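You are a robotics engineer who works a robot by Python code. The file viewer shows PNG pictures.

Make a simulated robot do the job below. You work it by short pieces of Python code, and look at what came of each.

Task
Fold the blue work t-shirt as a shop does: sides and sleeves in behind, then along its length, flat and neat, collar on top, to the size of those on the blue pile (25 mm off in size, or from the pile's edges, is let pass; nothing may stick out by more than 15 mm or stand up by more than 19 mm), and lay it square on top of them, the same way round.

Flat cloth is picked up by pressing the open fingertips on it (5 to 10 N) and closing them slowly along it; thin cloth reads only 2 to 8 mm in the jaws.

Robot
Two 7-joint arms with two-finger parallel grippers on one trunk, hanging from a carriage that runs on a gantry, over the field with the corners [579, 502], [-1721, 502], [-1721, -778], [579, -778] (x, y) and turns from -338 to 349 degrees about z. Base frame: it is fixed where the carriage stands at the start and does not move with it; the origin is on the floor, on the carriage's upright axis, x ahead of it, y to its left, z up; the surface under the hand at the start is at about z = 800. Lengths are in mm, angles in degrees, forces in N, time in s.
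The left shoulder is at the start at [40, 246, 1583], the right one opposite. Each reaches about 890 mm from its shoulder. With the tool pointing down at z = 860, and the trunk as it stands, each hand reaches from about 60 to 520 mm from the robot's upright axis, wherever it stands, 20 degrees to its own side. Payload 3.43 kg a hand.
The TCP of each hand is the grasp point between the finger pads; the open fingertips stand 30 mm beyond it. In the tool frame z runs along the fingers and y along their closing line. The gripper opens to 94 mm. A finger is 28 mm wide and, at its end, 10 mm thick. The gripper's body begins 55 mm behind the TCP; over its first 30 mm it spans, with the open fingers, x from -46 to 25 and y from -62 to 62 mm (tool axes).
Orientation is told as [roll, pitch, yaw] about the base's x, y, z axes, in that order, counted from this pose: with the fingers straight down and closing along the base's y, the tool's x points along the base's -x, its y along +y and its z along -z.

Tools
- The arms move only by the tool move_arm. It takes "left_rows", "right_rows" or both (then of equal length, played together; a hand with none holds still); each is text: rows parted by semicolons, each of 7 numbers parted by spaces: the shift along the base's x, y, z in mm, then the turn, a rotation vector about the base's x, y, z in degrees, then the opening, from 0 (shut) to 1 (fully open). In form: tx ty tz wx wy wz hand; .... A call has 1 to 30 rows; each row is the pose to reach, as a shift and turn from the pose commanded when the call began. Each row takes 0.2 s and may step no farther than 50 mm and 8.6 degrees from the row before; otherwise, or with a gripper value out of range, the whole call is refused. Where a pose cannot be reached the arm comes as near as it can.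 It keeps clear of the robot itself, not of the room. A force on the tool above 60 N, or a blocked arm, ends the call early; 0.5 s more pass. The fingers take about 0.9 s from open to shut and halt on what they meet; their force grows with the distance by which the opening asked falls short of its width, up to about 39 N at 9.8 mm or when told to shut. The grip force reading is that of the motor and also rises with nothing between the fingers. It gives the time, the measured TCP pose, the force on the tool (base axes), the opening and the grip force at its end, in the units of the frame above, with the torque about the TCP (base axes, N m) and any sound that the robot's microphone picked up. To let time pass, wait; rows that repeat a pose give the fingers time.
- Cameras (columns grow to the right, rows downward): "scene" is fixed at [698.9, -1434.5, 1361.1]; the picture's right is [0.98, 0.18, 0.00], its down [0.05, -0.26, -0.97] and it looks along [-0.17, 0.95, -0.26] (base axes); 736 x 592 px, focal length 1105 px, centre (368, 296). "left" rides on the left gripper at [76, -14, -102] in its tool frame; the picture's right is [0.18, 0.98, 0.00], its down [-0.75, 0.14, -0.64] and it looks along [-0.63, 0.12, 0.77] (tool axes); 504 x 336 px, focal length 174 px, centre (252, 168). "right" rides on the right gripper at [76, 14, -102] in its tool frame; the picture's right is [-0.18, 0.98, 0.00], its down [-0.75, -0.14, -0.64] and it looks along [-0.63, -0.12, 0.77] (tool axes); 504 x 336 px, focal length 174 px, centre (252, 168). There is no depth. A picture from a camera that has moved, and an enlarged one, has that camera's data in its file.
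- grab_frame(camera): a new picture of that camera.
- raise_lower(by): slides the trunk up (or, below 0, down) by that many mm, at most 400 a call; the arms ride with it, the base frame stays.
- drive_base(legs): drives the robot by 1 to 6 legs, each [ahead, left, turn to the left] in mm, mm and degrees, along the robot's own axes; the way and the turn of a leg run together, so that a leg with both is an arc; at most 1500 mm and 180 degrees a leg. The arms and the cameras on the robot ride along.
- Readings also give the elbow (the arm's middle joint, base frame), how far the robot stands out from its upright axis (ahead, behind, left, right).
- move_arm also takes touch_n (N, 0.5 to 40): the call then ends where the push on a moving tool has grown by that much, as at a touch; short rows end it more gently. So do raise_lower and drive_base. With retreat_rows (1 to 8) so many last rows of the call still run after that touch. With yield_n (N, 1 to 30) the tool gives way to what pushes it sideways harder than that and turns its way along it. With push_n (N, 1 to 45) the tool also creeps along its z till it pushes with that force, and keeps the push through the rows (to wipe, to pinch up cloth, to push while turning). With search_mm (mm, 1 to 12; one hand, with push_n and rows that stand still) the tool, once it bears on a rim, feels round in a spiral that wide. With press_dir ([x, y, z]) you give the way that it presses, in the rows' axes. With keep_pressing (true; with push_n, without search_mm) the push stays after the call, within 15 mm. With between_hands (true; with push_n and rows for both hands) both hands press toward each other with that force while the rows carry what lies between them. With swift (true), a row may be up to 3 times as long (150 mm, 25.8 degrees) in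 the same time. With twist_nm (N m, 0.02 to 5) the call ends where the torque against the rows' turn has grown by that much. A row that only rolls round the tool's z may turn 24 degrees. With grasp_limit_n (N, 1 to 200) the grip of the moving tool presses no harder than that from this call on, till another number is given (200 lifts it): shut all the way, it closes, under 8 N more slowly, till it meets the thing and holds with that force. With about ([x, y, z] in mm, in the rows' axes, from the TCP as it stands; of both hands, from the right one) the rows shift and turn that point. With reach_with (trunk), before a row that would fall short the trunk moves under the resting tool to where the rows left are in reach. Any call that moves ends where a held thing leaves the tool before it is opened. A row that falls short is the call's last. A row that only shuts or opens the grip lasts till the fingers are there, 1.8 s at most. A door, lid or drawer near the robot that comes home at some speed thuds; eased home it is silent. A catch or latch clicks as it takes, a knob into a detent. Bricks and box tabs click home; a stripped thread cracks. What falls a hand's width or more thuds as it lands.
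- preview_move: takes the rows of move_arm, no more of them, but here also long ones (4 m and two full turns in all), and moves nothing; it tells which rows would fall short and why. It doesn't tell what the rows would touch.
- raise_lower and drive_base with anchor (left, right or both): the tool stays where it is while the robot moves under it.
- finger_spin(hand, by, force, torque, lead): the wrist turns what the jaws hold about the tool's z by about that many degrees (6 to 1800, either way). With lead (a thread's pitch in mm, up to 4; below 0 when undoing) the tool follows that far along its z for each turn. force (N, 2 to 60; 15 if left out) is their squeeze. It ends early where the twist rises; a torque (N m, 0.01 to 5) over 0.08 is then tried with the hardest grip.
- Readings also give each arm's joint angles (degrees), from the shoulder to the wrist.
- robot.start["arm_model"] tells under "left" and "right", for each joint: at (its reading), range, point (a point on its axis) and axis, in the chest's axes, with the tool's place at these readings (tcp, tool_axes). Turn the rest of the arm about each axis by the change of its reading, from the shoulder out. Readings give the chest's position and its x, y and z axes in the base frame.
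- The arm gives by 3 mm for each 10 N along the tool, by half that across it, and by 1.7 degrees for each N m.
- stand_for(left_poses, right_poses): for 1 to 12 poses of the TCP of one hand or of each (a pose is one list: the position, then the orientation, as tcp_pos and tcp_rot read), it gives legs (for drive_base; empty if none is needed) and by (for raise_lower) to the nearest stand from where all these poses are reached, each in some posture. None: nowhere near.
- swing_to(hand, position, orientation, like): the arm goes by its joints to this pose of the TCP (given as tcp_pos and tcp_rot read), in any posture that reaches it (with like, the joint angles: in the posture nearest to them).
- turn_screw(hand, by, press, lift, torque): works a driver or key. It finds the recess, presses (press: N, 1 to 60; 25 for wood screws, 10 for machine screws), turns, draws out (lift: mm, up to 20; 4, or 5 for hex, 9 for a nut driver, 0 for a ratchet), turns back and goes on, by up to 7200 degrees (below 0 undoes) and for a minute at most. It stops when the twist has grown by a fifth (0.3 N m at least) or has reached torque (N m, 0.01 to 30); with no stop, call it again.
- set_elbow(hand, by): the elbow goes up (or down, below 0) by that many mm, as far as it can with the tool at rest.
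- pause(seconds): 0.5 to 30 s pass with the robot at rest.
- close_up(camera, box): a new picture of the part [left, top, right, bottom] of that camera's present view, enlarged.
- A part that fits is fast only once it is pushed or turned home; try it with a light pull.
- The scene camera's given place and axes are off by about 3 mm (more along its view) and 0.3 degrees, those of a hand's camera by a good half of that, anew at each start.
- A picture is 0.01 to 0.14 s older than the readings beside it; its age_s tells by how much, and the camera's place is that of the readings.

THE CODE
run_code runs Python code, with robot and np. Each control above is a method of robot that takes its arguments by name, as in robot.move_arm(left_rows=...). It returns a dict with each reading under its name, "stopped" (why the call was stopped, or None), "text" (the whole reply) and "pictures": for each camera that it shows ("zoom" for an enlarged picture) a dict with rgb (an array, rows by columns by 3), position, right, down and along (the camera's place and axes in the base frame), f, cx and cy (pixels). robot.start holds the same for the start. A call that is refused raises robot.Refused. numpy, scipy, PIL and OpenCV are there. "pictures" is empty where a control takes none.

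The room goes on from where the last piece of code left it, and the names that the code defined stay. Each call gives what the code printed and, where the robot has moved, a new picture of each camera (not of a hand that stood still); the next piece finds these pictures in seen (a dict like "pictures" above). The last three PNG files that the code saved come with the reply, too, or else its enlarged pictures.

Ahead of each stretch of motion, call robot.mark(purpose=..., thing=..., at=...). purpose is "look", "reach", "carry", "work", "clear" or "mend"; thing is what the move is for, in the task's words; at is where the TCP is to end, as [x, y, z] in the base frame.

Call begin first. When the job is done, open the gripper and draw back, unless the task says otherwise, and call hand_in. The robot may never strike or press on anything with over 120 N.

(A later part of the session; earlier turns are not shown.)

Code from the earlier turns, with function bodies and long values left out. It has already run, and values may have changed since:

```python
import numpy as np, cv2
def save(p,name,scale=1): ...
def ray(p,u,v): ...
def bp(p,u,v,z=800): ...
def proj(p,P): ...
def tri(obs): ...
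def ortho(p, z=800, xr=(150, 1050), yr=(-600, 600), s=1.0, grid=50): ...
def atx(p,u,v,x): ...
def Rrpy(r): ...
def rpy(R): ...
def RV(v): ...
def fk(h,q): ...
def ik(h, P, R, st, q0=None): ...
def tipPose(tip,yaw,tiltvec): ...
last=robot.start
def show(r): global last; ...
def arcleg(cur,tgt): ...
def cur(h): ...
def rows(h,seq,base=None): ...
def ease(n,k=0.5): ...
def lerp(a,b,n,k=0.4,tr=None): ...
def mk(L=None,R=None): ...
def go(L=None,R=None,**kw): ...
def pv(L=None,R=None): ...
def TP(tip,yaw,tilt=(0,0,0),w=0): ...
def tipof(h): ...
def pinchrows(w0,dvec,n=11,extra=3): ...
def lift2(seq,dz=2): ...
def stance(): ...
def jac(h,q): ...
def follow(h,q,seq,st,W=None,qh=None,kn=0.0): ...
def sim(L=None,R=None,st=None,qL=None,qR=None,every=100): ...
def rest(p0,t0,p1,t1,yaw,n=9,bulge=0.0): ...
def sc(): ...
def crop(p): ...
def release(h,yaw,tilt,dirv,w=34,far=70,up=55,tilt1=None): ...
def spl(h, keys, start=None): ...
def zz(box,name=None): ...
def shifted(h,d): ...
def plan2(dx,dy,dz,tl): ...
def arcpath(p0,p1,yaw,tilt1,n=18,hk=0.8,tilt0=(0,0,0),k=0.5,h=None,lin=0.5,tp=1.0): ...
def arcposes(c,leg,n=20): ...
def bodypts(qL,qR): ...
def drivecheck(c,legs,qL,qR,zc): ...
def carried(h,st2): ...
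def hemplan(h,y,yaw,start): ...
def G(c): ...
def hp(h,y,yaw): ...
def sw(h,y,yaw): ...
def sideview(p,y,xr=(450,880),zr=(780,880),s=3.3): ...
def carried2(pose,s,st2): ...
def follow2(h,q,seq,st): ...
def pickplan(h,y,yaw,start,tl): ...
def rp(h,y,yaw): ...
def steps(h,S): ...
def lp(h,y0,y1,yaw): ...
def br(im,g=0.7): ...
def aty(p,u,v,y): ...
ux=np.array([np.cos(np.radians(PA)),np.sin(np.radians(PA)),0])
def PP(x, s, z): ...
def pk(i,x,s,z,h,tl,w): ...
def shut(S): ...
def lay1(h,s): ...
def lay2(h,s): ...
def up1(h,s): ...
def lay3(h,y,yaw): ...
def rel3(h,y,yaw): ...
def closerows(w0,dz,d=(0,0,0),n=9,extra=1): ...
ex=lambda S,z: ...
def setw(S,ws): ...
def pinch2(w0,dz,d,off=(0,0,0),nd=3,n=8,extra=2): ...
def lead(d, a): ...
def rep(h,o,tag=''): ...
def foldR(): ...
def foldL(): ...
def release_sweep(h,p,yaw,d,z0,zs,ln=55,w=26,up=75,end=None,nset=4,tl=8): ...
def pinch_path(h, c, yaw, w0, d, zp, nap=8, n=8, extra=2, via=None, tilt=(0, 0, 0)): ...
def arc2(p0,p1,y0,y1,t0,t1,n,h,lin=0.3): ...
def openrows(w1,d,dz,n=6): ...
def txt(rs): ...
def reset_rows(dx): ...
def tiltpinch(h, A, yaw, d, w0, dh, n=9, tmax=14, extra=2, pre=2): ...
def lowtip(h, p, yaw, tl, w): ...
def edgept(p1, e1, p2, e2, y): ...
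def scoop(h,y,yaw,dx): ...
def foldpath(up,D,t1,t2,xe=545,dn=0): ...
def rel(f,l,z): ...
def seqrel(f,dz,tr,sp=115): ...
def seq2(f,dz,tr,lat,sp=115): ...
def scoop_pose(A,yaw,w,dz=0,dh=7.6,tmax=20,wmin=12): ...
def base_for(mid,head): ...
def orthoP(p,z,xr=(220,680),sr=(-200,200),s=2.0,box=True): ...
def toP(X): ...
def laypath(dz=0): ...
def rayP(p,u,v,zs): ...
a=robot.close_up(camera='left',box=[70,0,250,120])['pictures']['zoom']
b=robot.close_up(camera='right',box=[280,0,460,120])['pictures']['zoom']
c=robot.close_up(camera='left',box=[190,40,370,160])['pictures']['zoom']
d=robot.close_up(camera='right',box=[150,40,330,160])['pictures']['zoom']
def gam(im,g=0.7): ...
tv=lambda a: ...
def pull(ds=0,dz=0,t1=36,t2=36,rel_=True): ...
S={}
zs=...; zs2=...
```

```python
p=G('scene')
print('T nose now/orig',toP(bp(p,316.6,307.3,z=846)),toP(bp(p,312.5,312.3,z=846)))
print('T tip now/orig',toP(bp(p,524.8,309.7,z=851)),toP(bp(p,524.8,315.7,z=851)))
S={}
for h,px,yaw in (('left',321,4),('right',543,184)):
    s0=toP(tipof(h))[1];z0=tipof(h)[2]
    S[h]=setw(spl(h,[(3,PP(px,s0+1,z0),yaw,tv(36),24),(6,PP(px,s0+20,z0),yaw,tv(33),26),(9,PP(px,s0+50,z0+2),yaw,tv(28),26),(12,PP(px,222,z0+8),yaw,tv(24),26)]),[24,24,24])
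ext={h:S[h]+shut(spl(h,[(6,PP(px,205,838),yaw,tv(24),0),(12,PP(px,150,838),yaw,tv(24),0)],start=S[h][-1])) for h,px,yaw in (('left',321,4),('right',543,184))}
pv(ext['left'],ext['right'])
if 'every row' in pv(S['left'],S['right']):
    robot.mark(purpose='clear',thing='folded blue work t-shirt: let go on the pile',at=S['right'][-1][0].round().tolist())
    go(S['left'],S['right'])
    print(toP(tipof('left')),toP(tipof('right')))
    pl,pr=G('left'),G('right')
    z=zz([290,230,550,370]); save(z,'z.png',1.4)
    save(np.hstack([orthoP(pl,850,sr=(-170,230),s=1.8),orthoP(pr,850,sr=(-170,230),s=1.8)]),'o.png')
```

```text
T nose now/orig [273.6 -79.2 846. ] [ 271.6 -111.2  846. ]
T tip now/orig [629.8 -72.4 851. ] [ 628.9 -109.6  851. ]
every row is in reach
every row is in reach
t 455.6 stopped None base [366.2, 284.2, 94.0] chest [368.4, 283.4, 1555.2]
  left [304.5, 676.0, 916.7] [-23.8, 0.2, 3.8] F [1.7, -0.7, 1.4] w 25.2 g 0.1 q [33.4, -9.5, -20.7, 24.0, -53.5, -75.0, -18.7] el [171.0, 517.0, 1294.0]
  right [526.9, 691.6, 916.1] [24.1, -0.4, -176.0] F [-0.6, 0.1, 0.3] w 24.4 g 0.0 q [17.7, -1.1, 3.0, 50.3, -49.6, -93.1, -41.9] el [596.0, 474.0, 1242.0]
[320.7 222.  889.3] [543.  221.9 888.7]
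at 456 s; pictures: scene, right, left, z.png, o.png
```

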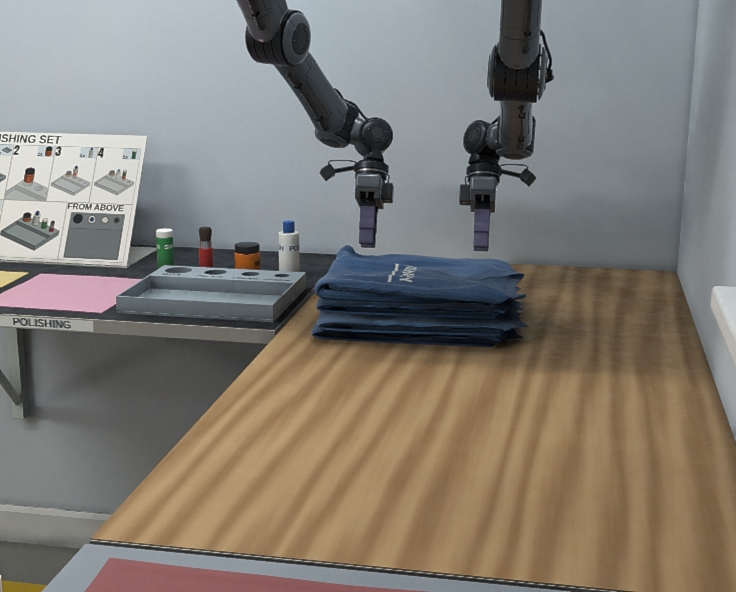

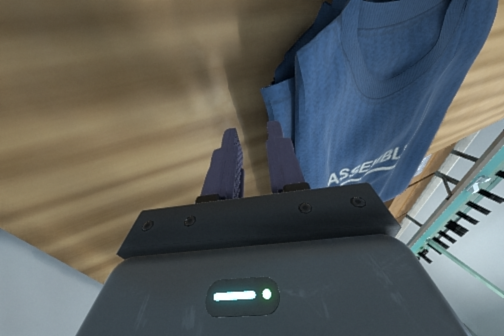

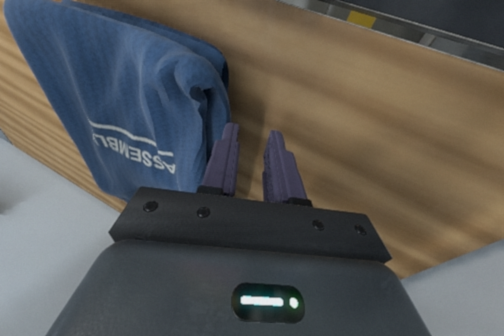

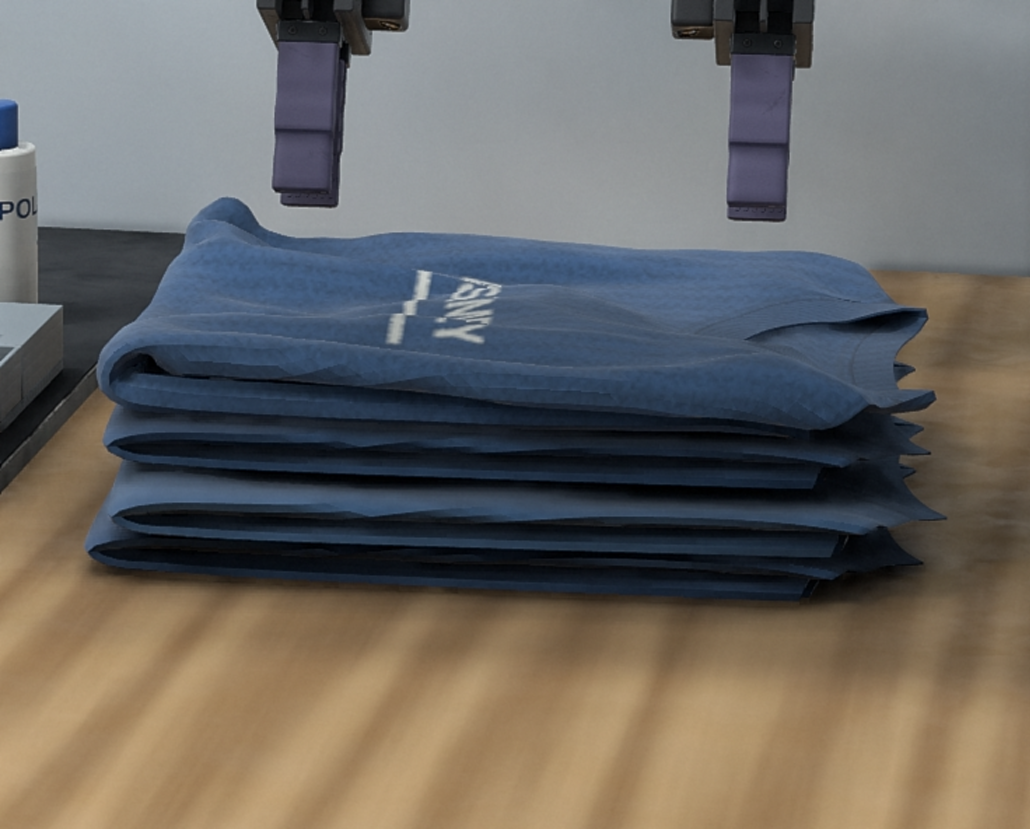

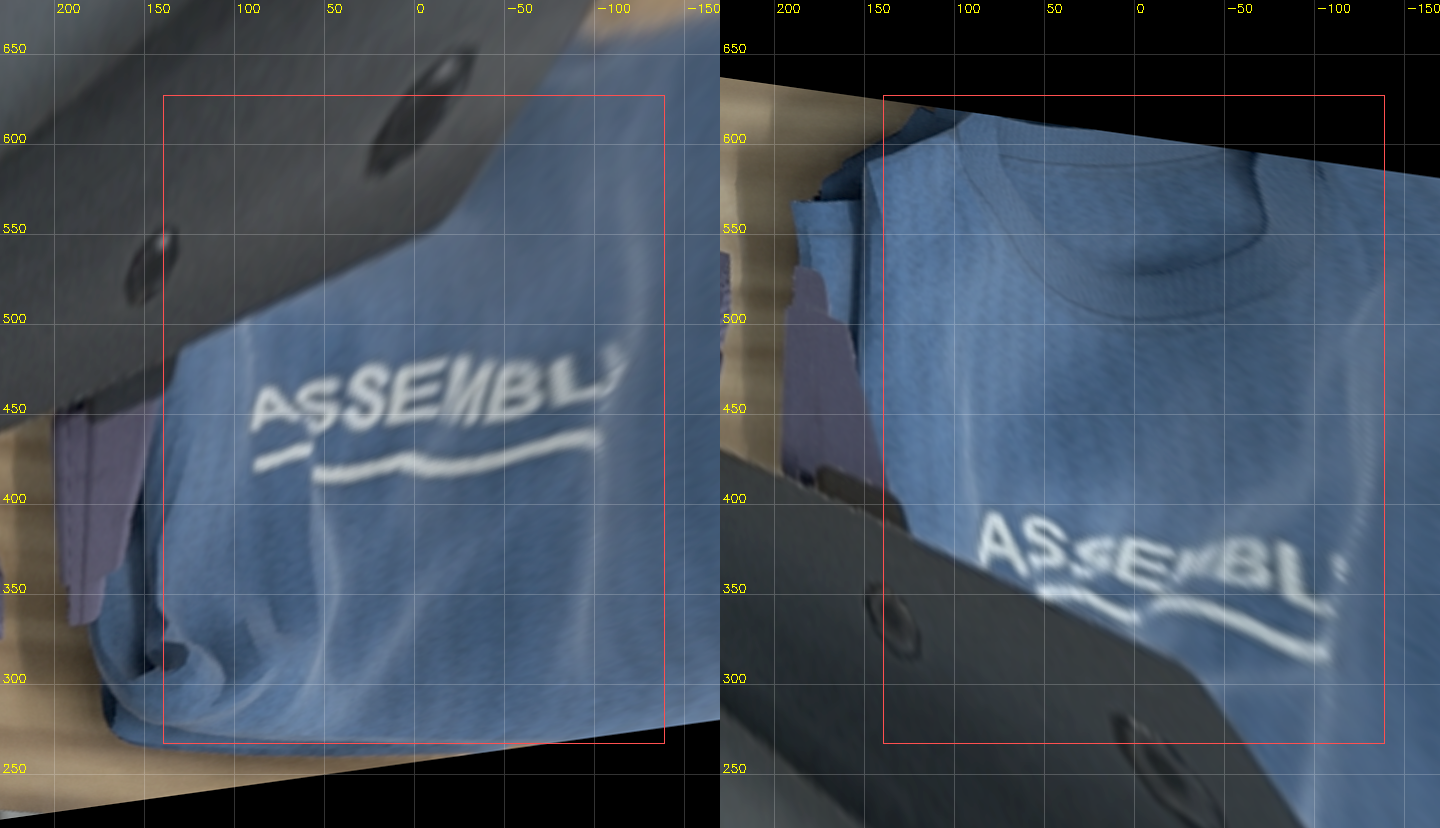

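```python
a=robot.close_up(camera='left',box=[60,10,270,200])['pictures']['zoom'];b=robot.close_up(camera='right',box=[230,0,440,200])['pictures']['zoom']
save(gam(a['rgb'],0.75),'a.png',2.2);save(gam(b['rgb'],0.75),'b.png',2.2)
zs=zz([305,235,425,315]);zs2=zz([415,235,535,315]);save(gam(np.hstack([zs['rgb'],zs2['rgb']])),'z2.png',1)
print(toP(pl['position']),toP(pr['position']))
```

```text
[ 244.4  263.3 1016.8] [ 619.7  262.9 1014.3]
at 456 s; pictures: a.png, b.png, z2.png
```

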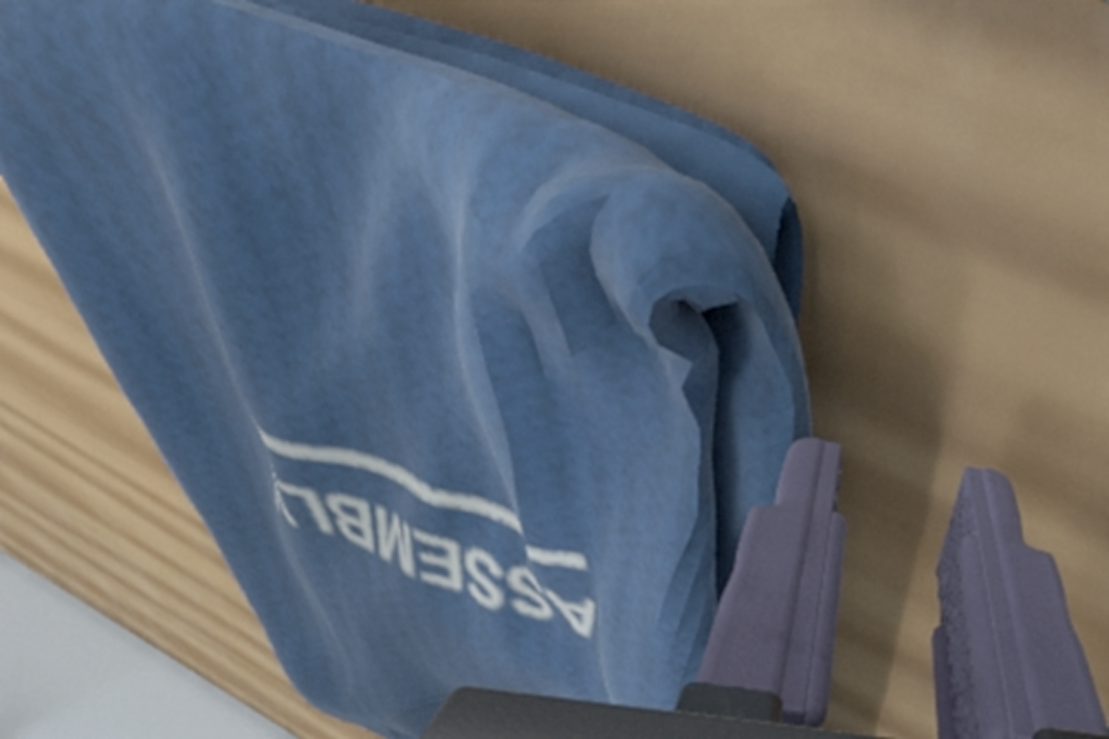

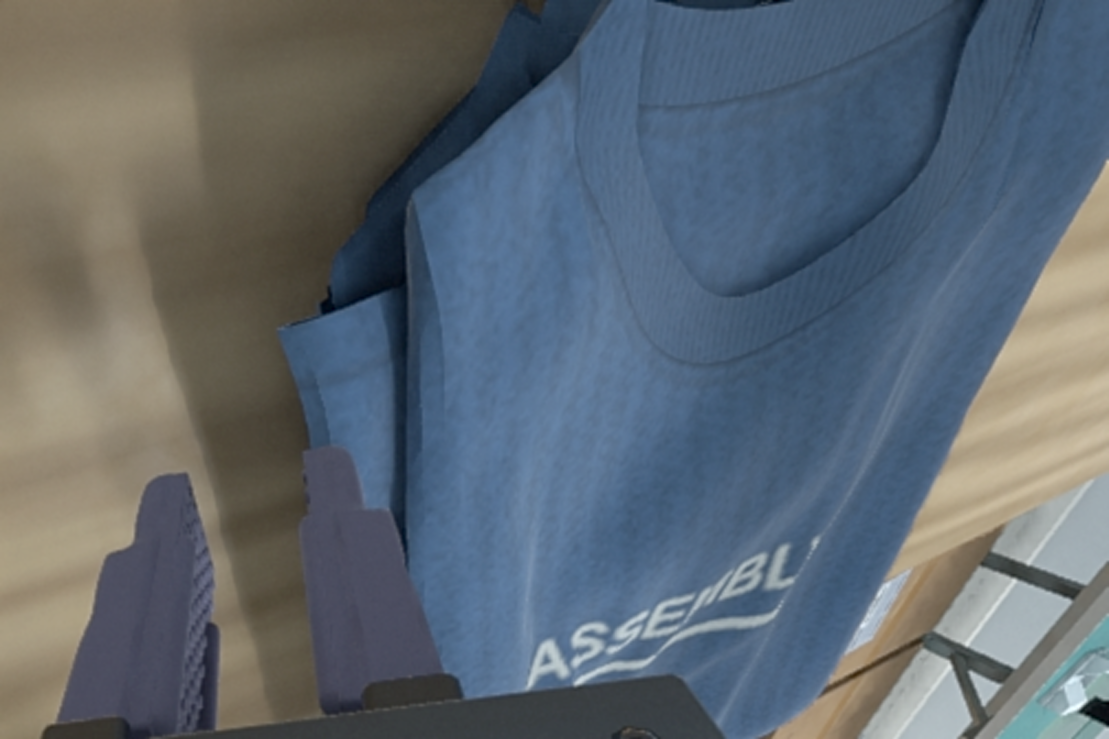

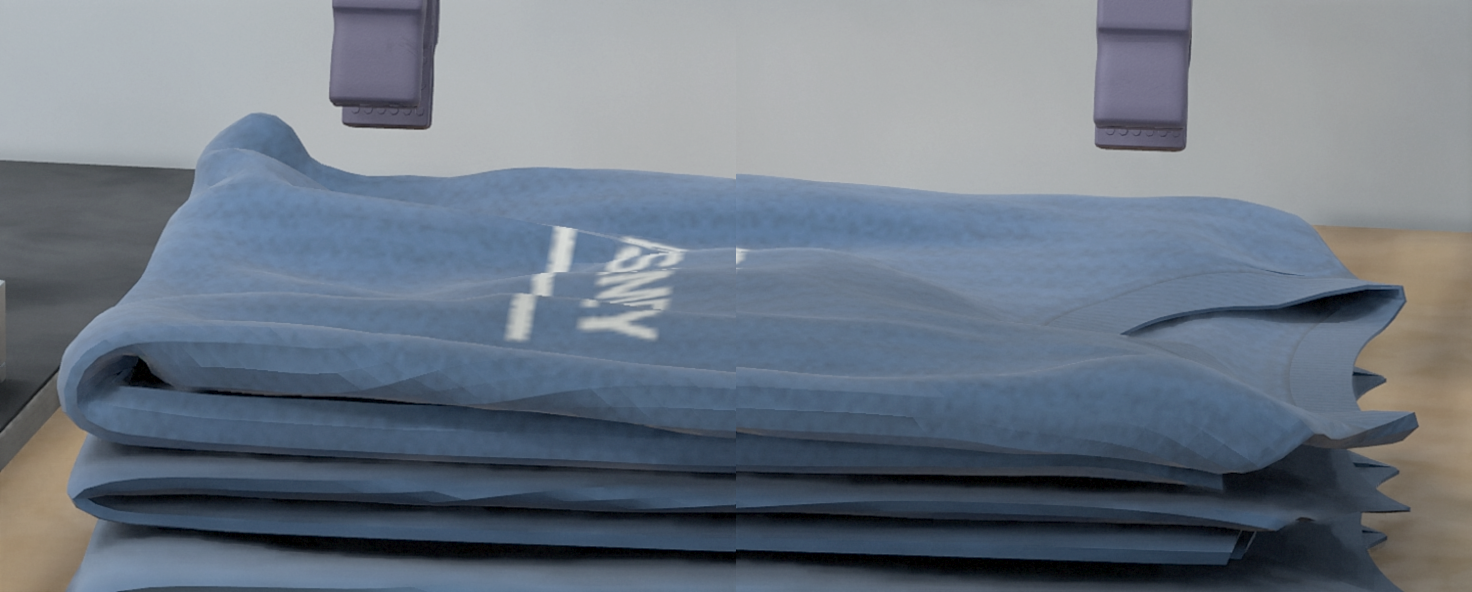

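```python
def pushpath(tl,ds=0,dz=0,sL=137,sR=138):
    S={};t=np.radians(tl)
    off=np.array([10*np.cos(t),-10*np.sin(t)])   # tip centre from the upper (contact) corner
    for h,px,yaw,s1 in (('left',325,4,sL),('right',505,184,sR)):
        S[h]=shut(spl(h,[(6,PP(px,205+off[0]-ds,846+off[1]+dz),yaw,tv(tl),0),(9,PP(px,182+off[0]-ds,841+off[1]+dz),yaw,tv(tl),0),(18,PP(px,s1+off[0]-ds,841+off[1]+dz),yaw,tv(tl),0)]))
    return S
for ds,dz in ((0,0),(0,40),(80,0),(80,30),(120,0)):
  for tl in (45,40,35):
    S=pushpath(tl,ds,dz);print(ds,dz,tl,' | '.join(l[:120] for l in robot.preview_move(**mk(S['left'],S['right']))['text'].split('\n')))
```

```text
0 0 45 left hand would fall short: row 2, 3, 4, 5, 6, 7, 8, 9, 10, 11, 12, 13, 14, 15, 16, 17, 18 (row 2: the arm is stretched; | right hand would fall short: row 4, 5, 6, 7, 8, 9, 10, 11, 12, 13, 14, 15, 16, 17, 18 (row 4: the arm is stretched; shor
0 0 40 left hand would fall short: row 2, 3, 4, 5, 6, 7, 8, 9, 10, 11, 12, 13, 14, 15, 16, 17, 18 (row 2: the arm is stretched; | right hand would fall short: row 4, 5, 6, 7, 8, 9, 10, 11, 12 (row 4: the arm is stretched; short by 5.0 mm and 1.0 degr
0 0 35 left hand would fall short: row 3, 4, 5, 6, 7, 8, 9, 10, 11, 12, 13, 14, 15, 16, 17, 18 (row 3: the arm is stretched; sh | right hand would fall short: row 6, 7, 8 (row 6: the arm is stretched; short by 6.0 mm and 2.0 degrees; another posture 
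0 40 45 left hand would fall short: row 4, 5, 6, 7, 8, 9, 10, 11, 12, 13, 14, 15, 16, 17, 18 (row 4: the arm is stretched; short | right hand would fall short: row 6, 7, 8, 9 (row 6: the arm is stretched; short by 6.0 mm and 5.0 degrees; another postu
0 40 40 left hand would fall short: row 5, 6, 7, 8, 9, 10, 11, 12 (row 5: the arm is stretched; short by 5.0 mm and 4.0 degrees;
0 40 35 left hand would fall short: row 6, 7 (row 6: the arm is stretched; short by 3.0 mm and 2.0 degrees; another posture of t
80 0 45 left hand would fall short: row 4, 5, 6, 7, 8, 9, 10, 11, 12, 13, 14, 15, 16 (row 4: the arm would meet the robot's body
80 0 40 left hand would fall short: row 6, 7, 8, 9 (row 6: the arm is stretched; short by 13.0 mm and 3.0 degrees; another postu
80 0 35 every row is in reach
80 30 45 left hand would fall short: row 6 (row 6: the arm would meet the robot's body; short by 4.0 mm and 1.0 degrees; another 
80 30 40 every row is in reach
80 30 35 every row is in reach
120 0 45 left hand would fall short: row 6, 7, 8, 9 (row 6: the arm would meet the robot's body; short by 10.0 mm and 3.0 degrees
120 0 40 every row is in reach
120 0 35 every row is in reach
at 456 s; pictures: scene
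```

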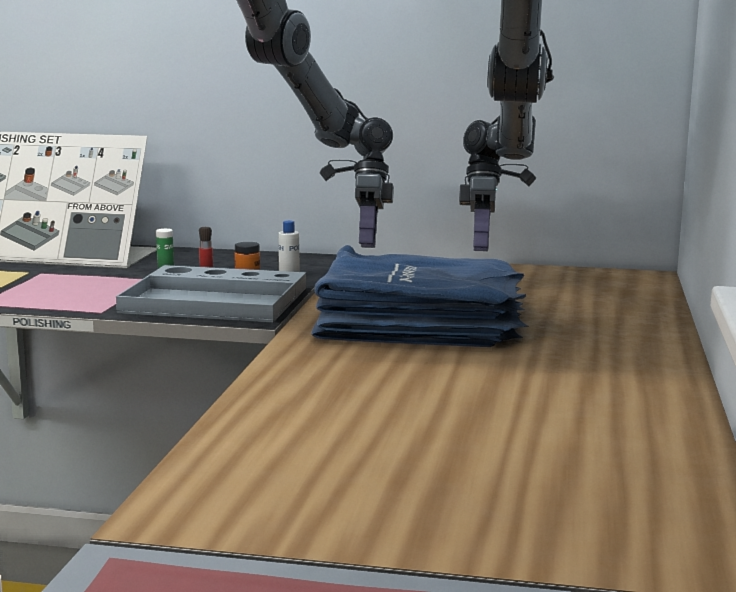

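```python
def pushpath(tl,dz=0,sL=137,sR=138):
    S={}
    o=lambda a:np.array([10*np.cos(np.radians(a)),-10*np.sin(np.radians(a))])
    for h,px,yaw,s1 in (('left',325,4,sL),('right',505,184,sR)):
        P,R_,w=cur(h)
        k=[(6,PP(px,186+o(tl-4)[0],841+o(tl-4)[1]+dz),yaw,tv(tl-4),0),(9,PP(px,172+o(tl)[0],841+o(tl)[1]+dz),yaw,tv(tl),0),(17,PP(px,s1+o(tl)[0],841+o(tl)[1]+dz),yaw,tv(tl),0)]
        S[h]=shut(spl(h,k))
    return S
for tl in (43,40,37):
    S=pushpath(tl,52)
    if 'every row' in pv(S['left'],S['right']): break
else: raise SystemExit
print(tl)
robot.mark(purpose='mend',thing='top shirt of the blue pile: push it back square',at=(S['right'][-1][0]-[0,0,52]).round().tolist())
show(robot.raise_lower(by=-52))
S=pushpath(tl,0)
if 'every row' in pv(S['left'],S['right']):
    go(S['left'],S['right'])
    print(toP(tipof('left')),toP(tipof('right')))
    pl,pr=G('left'),G('right')
    z=zz([290,230,550,370]); save(z,'z.png',1.4)
    save(np.hstack([orthoP(pl,850,sr=(-170,230),s=1.8),orthoP(pr,850,sr=(-170,230),s=1.8)]),'o.png')
    zs=zz([295,265,375,335]);zs2=zz([460,265,540,335]);save(gam(np.hstack([zs['rgb'],zs2['rgb']])),'z2.png',1)
```

```text
left hand would fall short: row 7, 8, 9, 10, 11 (row 7: the arm is stretched; short by 6.0 mm and 3.0 degrees; another posture of the arm reaches the last pose; with reach_with the robot looks for a place from which the rows are in reach)
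every row is in reach
40
t 456.8 stopped None base [366.2, 284.2, 94.0] chest [368.5, 283.7, 1503.4]
  left [304.3, 677.2, 865.0] [-23.8, 0.2, 3.9] F [1.2, -1.3, 1.1] w 25.2 g 0.0 q [33.2, -9.5, -20.2, 24.3, -52.8, -75.5, -19.4] el [171.0, 516.0, 1241.0]
  right [526.6, 692.3, 864.3] [24.0, -0.3, -176.0] F [-0.3, 0.7, 1.2] w 24.4 g 0.1 q [17.9, -1.0, 2.8, 50.0, -49.9, -92.9, -41.5] el [597.0, 475.0, 1191.0]
every row is in reach
t 460.6 stopped None base [366.2, 284.2, 94.0] chest [368.4, 283.4, 1503.3]
  left [313.6, 605.2, 857.8] [-39.8, -0.2, 4.1] F [0.8, 1.0, 2.1] w 0.0 g 13.9 q [28.0, -13.2, -4.7, 22.1, -44.7, -90.7, -31.6] el [186.0, 492.0, 1227.0]
  right [494.0, 619.2, 857.4] [39.6, 0.3, -175.9] F [0.4, -0.5, 1.8] w 0.0 g 18.6 q [17.0, -6.8, 8.2, 43.1, -49.5, -104.2, -39.9] el [566.0, 467.0, 1190.0]
[325.1 143.6 834.8] [505.6 145.1 834.3]
at 461 s; pictures: scene, right, left, z.png, o.png, z2.png
```

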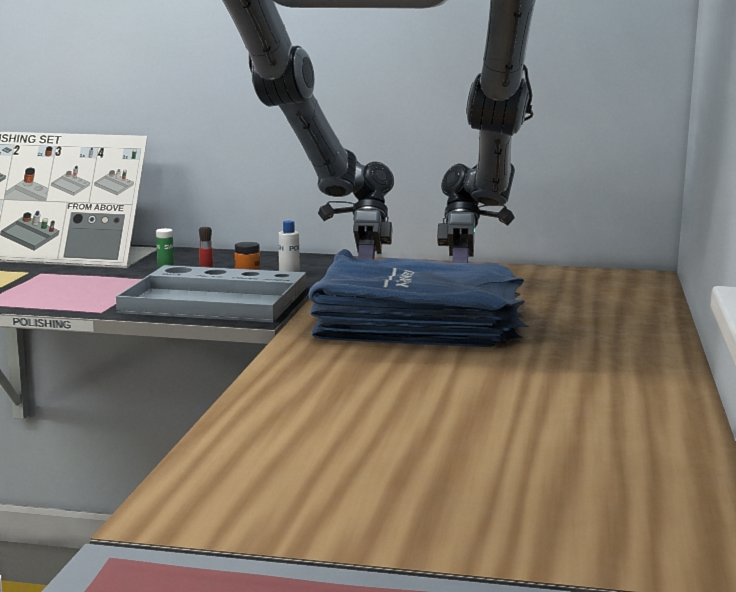

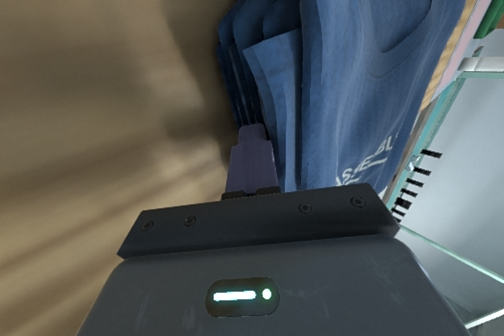

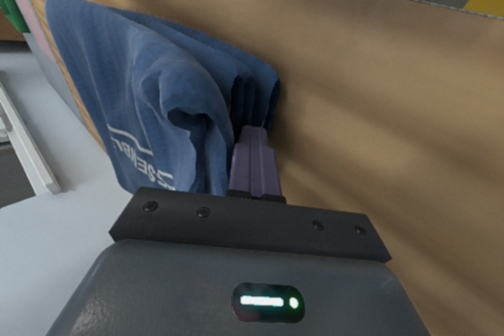

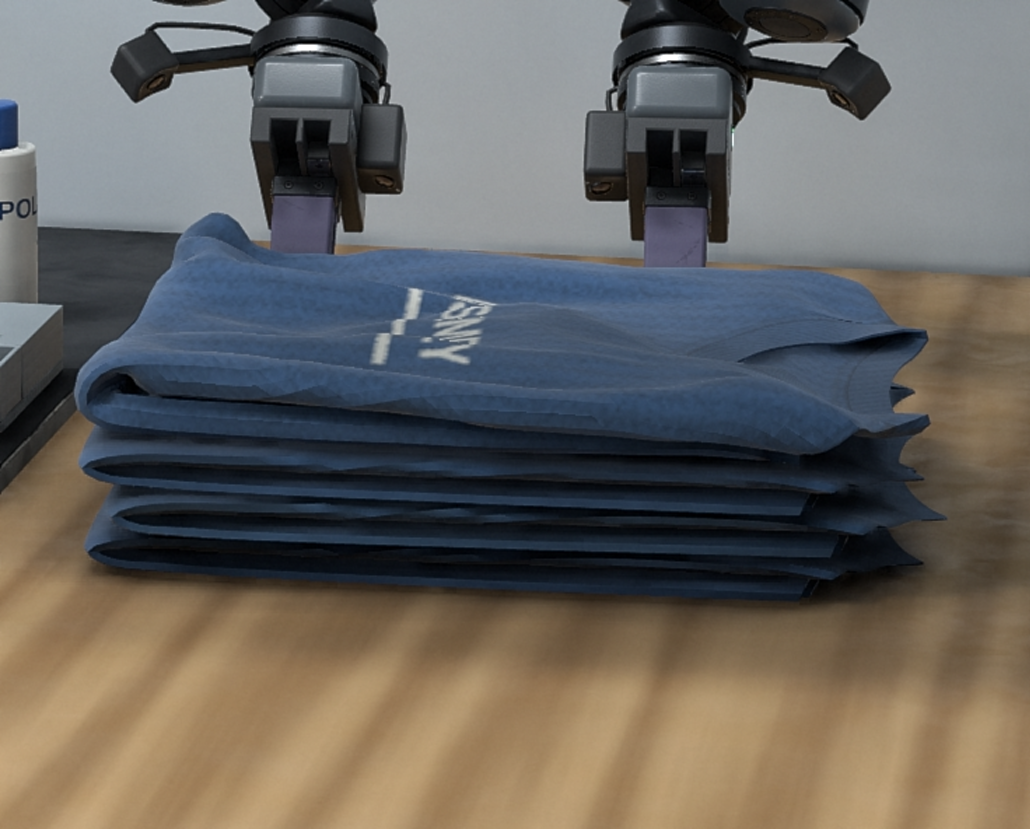

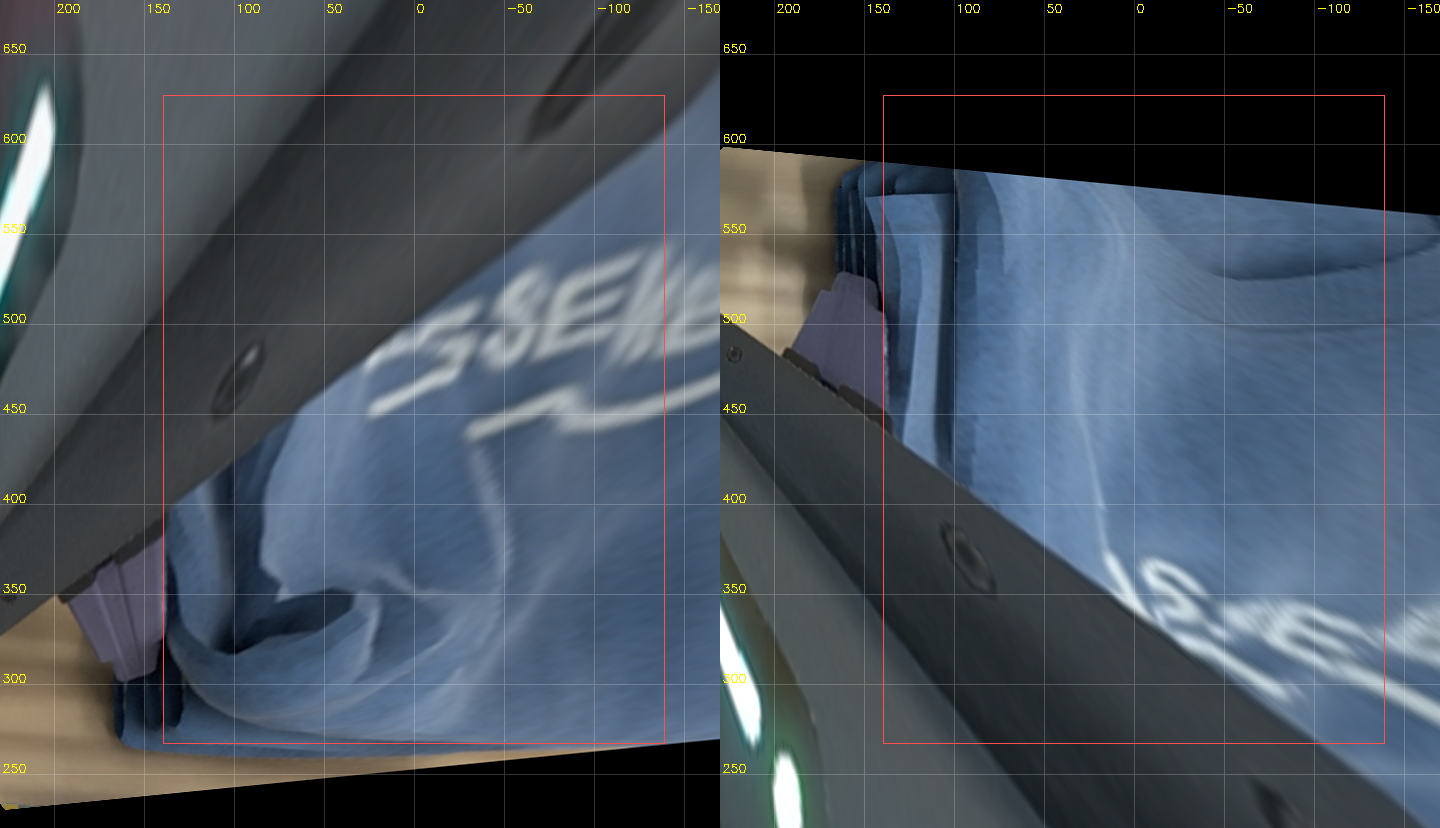

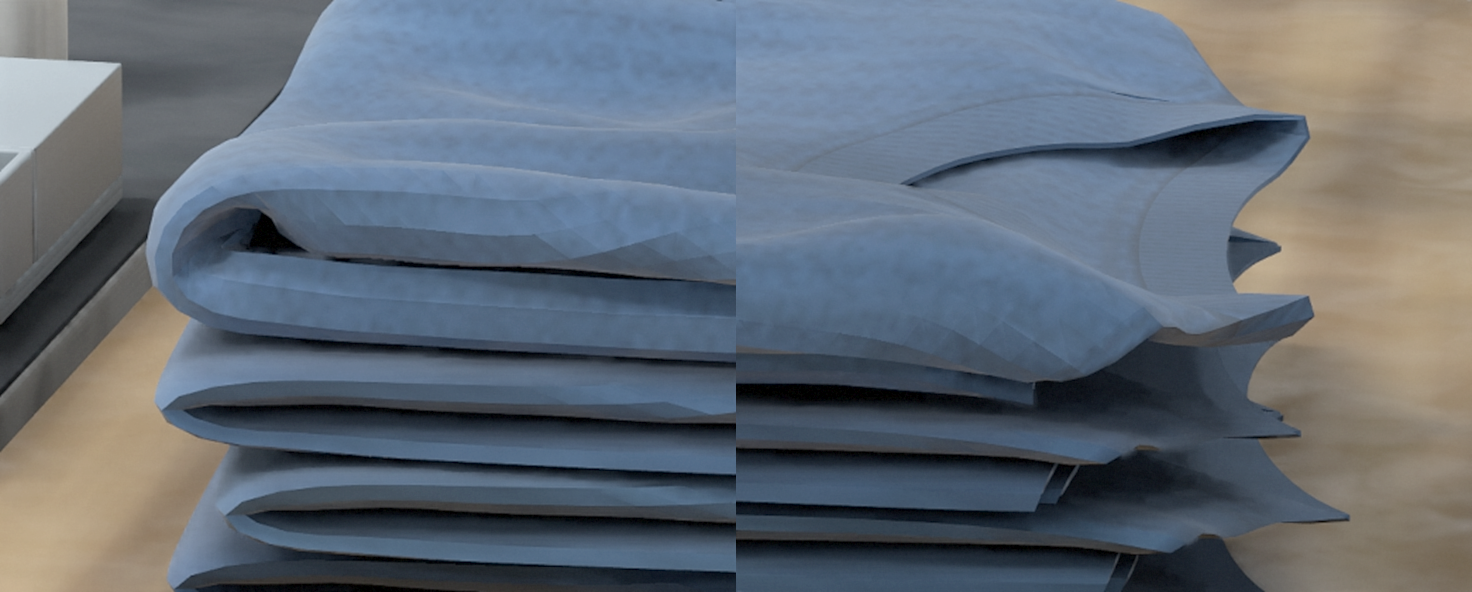

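```python
S={}
for h,px0,px,yaw in (('left',325,315,4),('right',505,545,184)):
    S[h]=shut(spl(h,[(3,PP(px0,170,842),yaw,tv(34),0),(7,PP((px0+px)/2,172,900),yaw,tv(20),0),(11,PP(px,125,945),yaw,tv(8),0),(15,PP(px,60,950),yaw,(0,0,0),0)]))
    print(steps(h,S[h]));rep(h,follow2(h,last[h+'_joint angles'],S[h],stance()))
if 'every row' in pv(S['left'],S['right']):
    robot.mark(purpose='reach',thing='folded blue work t-shirt: top layer, to smooth it',at=S['right'][-1][0].round().tolist())
    go(S['left'],S['right'])
    pl,pr=G('left'),G('right')
    save(np.hstack([orthoP(pl,870,sr=(-190,190),s=1.9),orthoP(pr,870,sr=(-190,190),s=1.9)]),'o.png')
    a=robot.close_up(camera='left',box=[60,20,330,200])['pictures']['zoom'];b=robot.close_up(camera='right',box=[170,0,440,200])['pictures']['zoom']
    save(gam(a['rgb'],0.75),'a.png',2.2);save(gam(b['rgb'],0.75),'b.png',2.2)
    print(toP(pl['position']),toP(pr['position']))
```

```text
(np.float64(20.6), np.float64(3.5))
    left err 0.0 marg [ 47.   2. 129.  21.   2.   3. 140.] elbow max x 241 max y 495 min x 174 min z 1176 wrist max x 311 end q [ -19.   -7.  -18.  108.  -82. -102.    7.]
(np.float64(21.1), np.float64(3.5))
    right err 0.0 marg [ 39.   3. 128.  24.   5.   3. 129.] elbow max x 567 max y 470 min x 509 min z 1174 wrist max x 614 end q [-27. -10.  11. 120. -79. -94. -25.]
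left hand would fall short: row 6, 7, 8, 9, 10, 11, 12, 13, 14, 15 (row 6: the arm would meet the robot's body; short by 18.0 mm and 3.0 degrees; another posture of the arm reaches the last pose; with reach_with the robot looks for a place from which the rows are in reach)
at 461 s; pictures: scene
```

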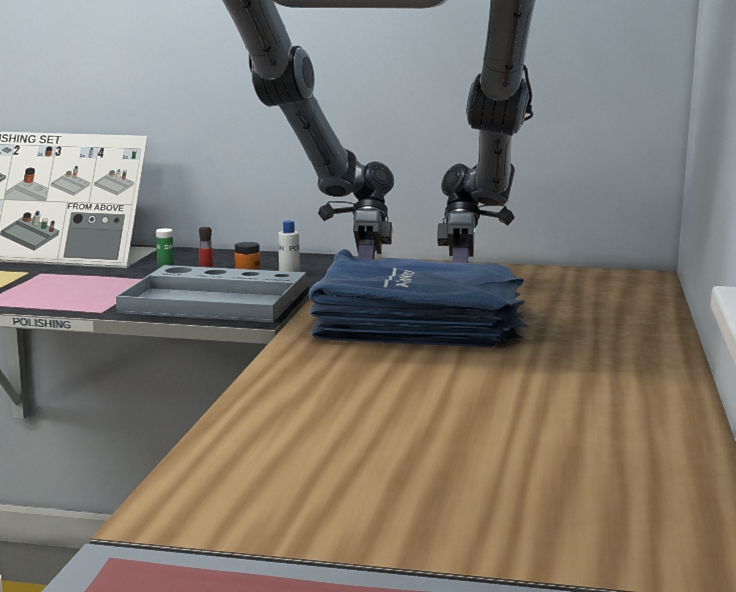

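```python
def outpath(up,part):
    S={}
    for h,px0,px,yaw in (('left',325,315,4),('right',505,545,184)):
        A=shut(spl(h,[(5,PP(px0,178,842),yaw,tv(22),0)]))
        if part==0: S[h]=A+shut(spl(h,[(5,PP((px+px0)/2,125,950-up),yaw,tv(8),0),(10,PP(px,60,950-up),yaw,(0,0,0),0),(16,PP(px,60,868-up),yaw,(0,0,0),0),(20,PP(px,100,868-up),yaw,(0,0,0),0)],start=A[-1]))
        elif part==1: S[h]=A
        else: S[h]=shut(spl(h,[(5,PP((px+px0)/2,125,950),yaw,tv(8),0),(10,PP(px,60,950),yaw,(0,0,0),0)]))
    return S
for up in (110,90,130):
    S=outpath(up,0)
    if 'every row' in pv(S['left'],S['right']): break
else: raise SystemExit
print(up)
robot.mark(purpose='reach',thing='folded blue work t-shirt: top layer, to smooth it',at=(PP(545,60,980)).round().tolist())
S=outpath(up,1);go(S['left'],S['right'])
show(robot.raise_lower(by=up))
S=outpath(up,2)
if 'every row' in pv(S['left'],S['right']):
    go(S['left'],S['right'])
    pl,pr=G('left'),G('right')
    save(np.hstack([orthoP(pl,870,sr=(-190,190),s=1.9),orthoP(pr,870,sr=(-190,190),s=1.9)]),'o.png')
    a=robot.close_up(camera='left',box=[60,20,330,200])['pictures']['zoom'];b=robot.close_up(camera='right',box=[170,0,440,200])['pictures']['zoom']
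    save(gam(a['rgb'],0.75),'a.png',2.2);save(gam(b['rgb'],0.75),'b.png',2.2)
    print(toP(pl['position']),toP(pr['position']))
```

```text
every row is in reach
110
t 462.0 stopped None base [366.2, 284.2, 94.0] chest [368.4, 283.4, 1503.3]
  left [312.2, 631.7, 869.7] [-22.0, 0.2, 4.1] F [-0.2, -1.5, 2.0] w 0.0 g 14.5 q [16.7, -9.2, -14.2, 49.3, -55.8, -88.1, -17.5] el [172.0, 434.0, 1193.0]
  right [491.3, 643.6, 869.6] [22.4, -0.3, -175.9] F [1.3, -1.7, 0.7] w 0.0 g 18.8 q [8.5, -5.1, 2.6, 62.9, -55.4, -96.5, -34.4] el [577.0, 420.0, 1174.0]
t 463.9 stopped None base [366.2, 284.2, 94.0] chest [368.4, 283.4, 1613.9]
  left [311.7, 631.3, 978.9] [-22.1, 0.2, 4.1] F [1.1, 0.3, 0.8] w 0.0 g 14.7 q [17.2, -9.0, -14.6, 48.5, -56.5, -87.4, -16.7] el [171.0, 437.0, 1304.0]
  right [491.4, 644.2, 979.1] [22.5, -0.3, -175.9] F [0.4, 0.7, 1.6] w 0.0 g 18.9 q [8.8, -4.9, 2.4, 62.4, -55.3, -96.2, -34.3] el [577.0, 422.0, 1285.0]
every row is in reach
t 466.9 stopped None base [366.2, 284.2, 94.0] chest [368.4, 283.5, 1613.9]
  left [311.1, 501.5, 981.5] [-0.3, 0.2, 3.8] F [0.3, -0.3, 1.3] w 0.0 g 14.3 q [-1.4, 17.3, -51.9, 92.2, -38.7, -74.6, 0.5] el [42.0, 311.0, 1283.0]
  right [540.5, 517.5, 980.4] [-0.2, 0.3, -175.9] F [0.3, 0.8, 1.2] w 0.0 g 18.6 q [-19.2, 26.0, -26.7, 101.9, -36.4, -68.6, -20.8] el [752.0, 276.0, 1311.0]
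[ 238.7   46.8 1084.5] [ 620.    45.  1082.2]
at 467 s; pictures: scene, right, left, o.png, a.png, b.png
```

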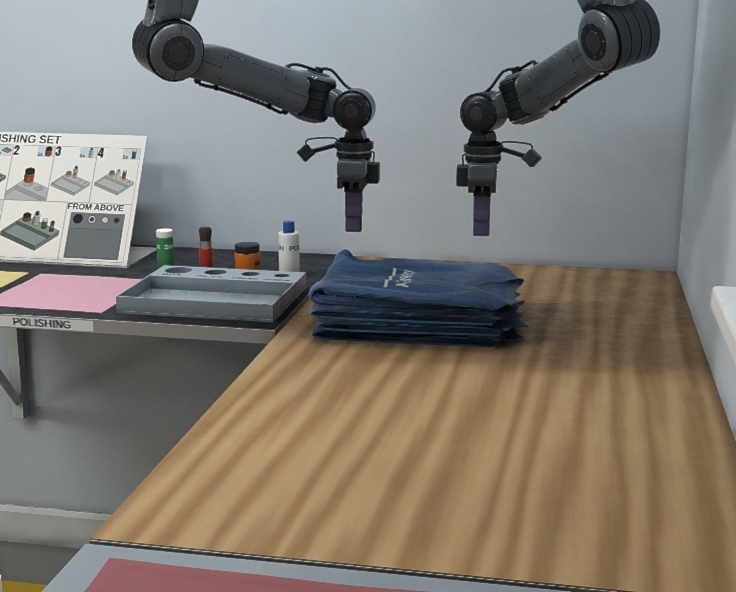

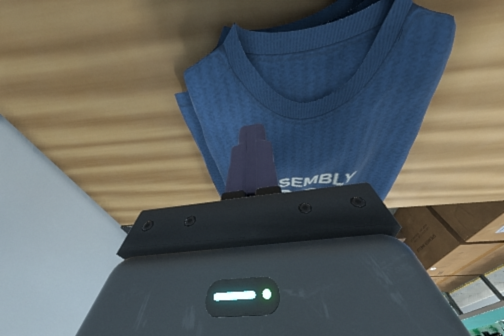

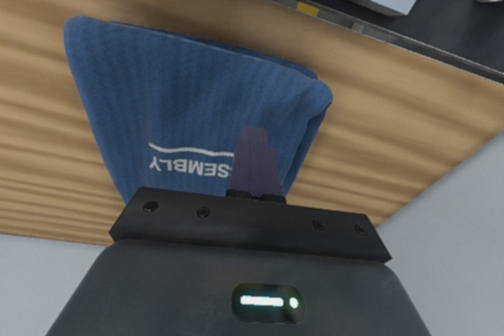

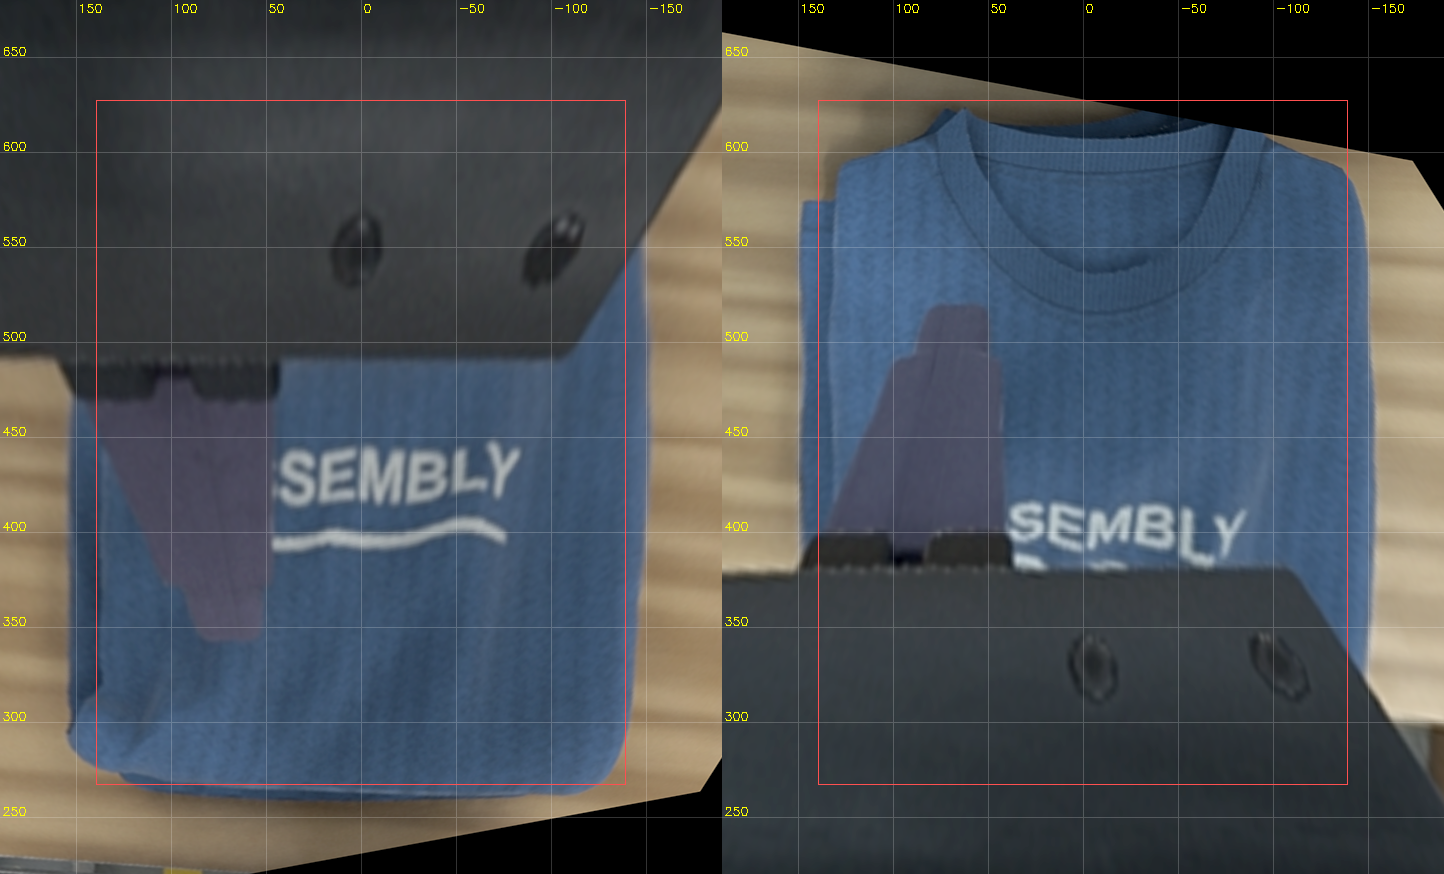

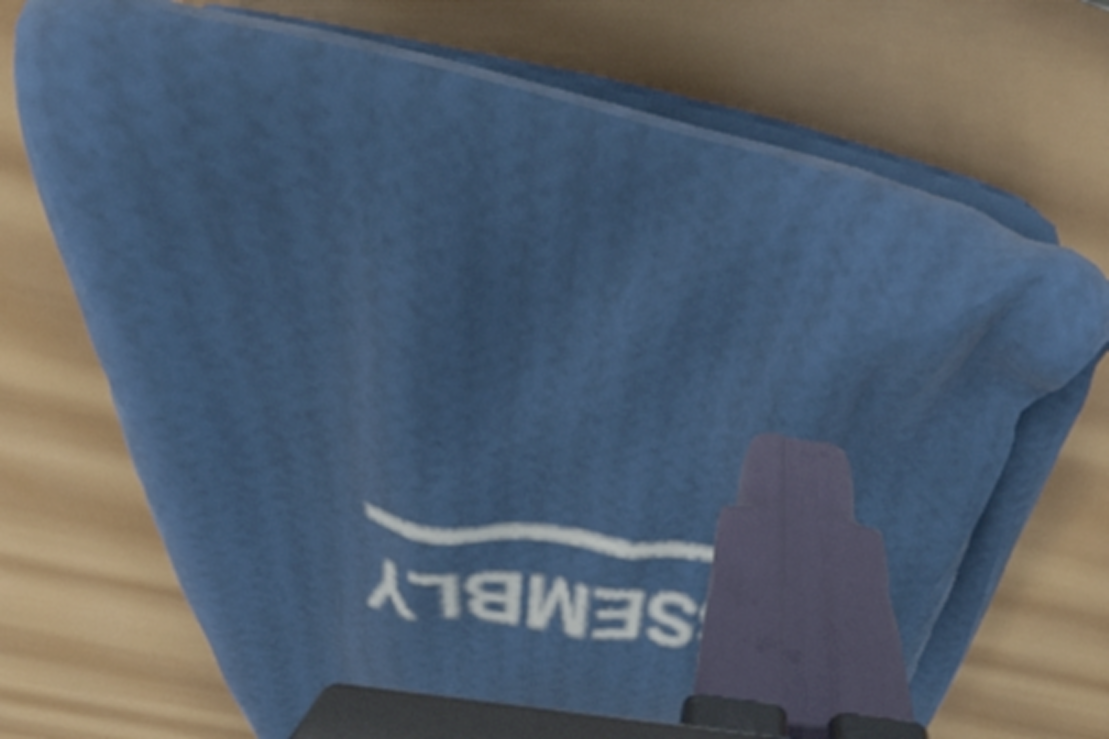

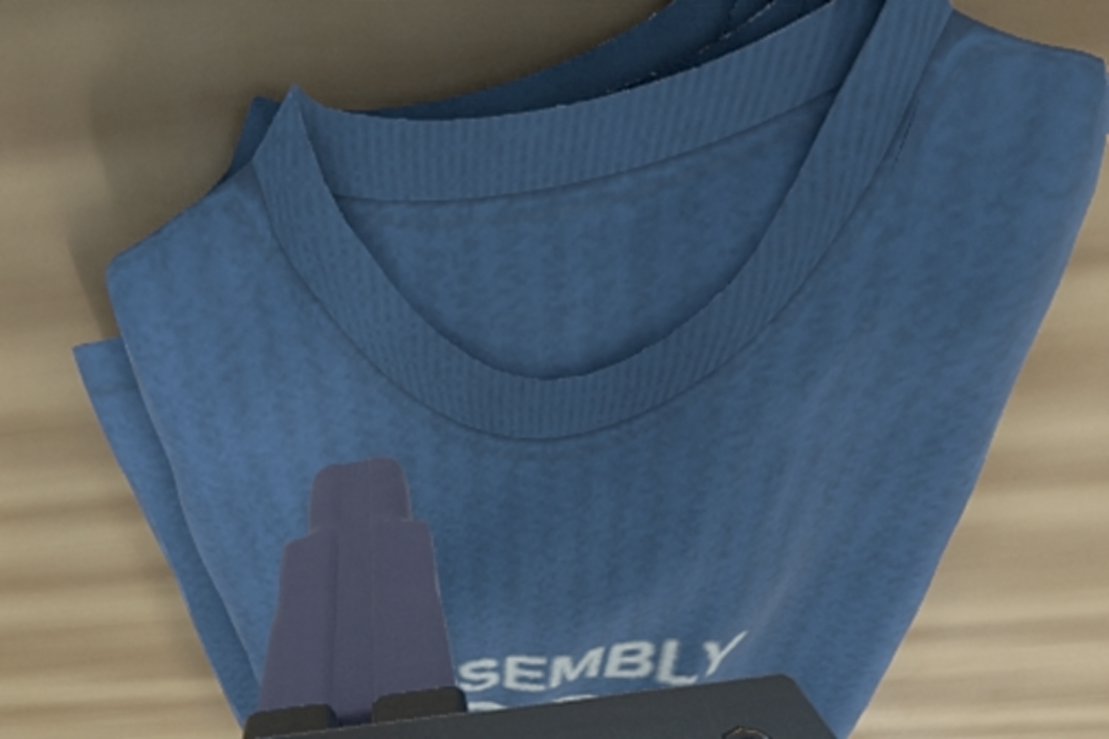

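```python
f1=zz([330,205,380,245]);f2=zz([455,210,505,250])
out=[]
for f,h in ((f1,'left'),(f2,'right')):
    P,R_,w=cur(h);im=gam(f['rgb']).copy()
    for sx in (-14,14):
        for sy in (-10,10):
            uv=proj(f,P+R_@[sx,sy,30]);cv2.circle(im,(int(uv[0]),int(uv[1])),3,(255,0,0),-1)
    out.append(im)
save(np.hstack(out),'f.png');print(f1['f'])
zs=zz([305,240,425,320]);zs2=zz([415,240,535,320]);save(gam(np.hstack([zs['rgb'],zs2['rgb']])),'z2.png',1)
```

```text
16261.0
at 467 s; pictures: f.png, z2.png
```

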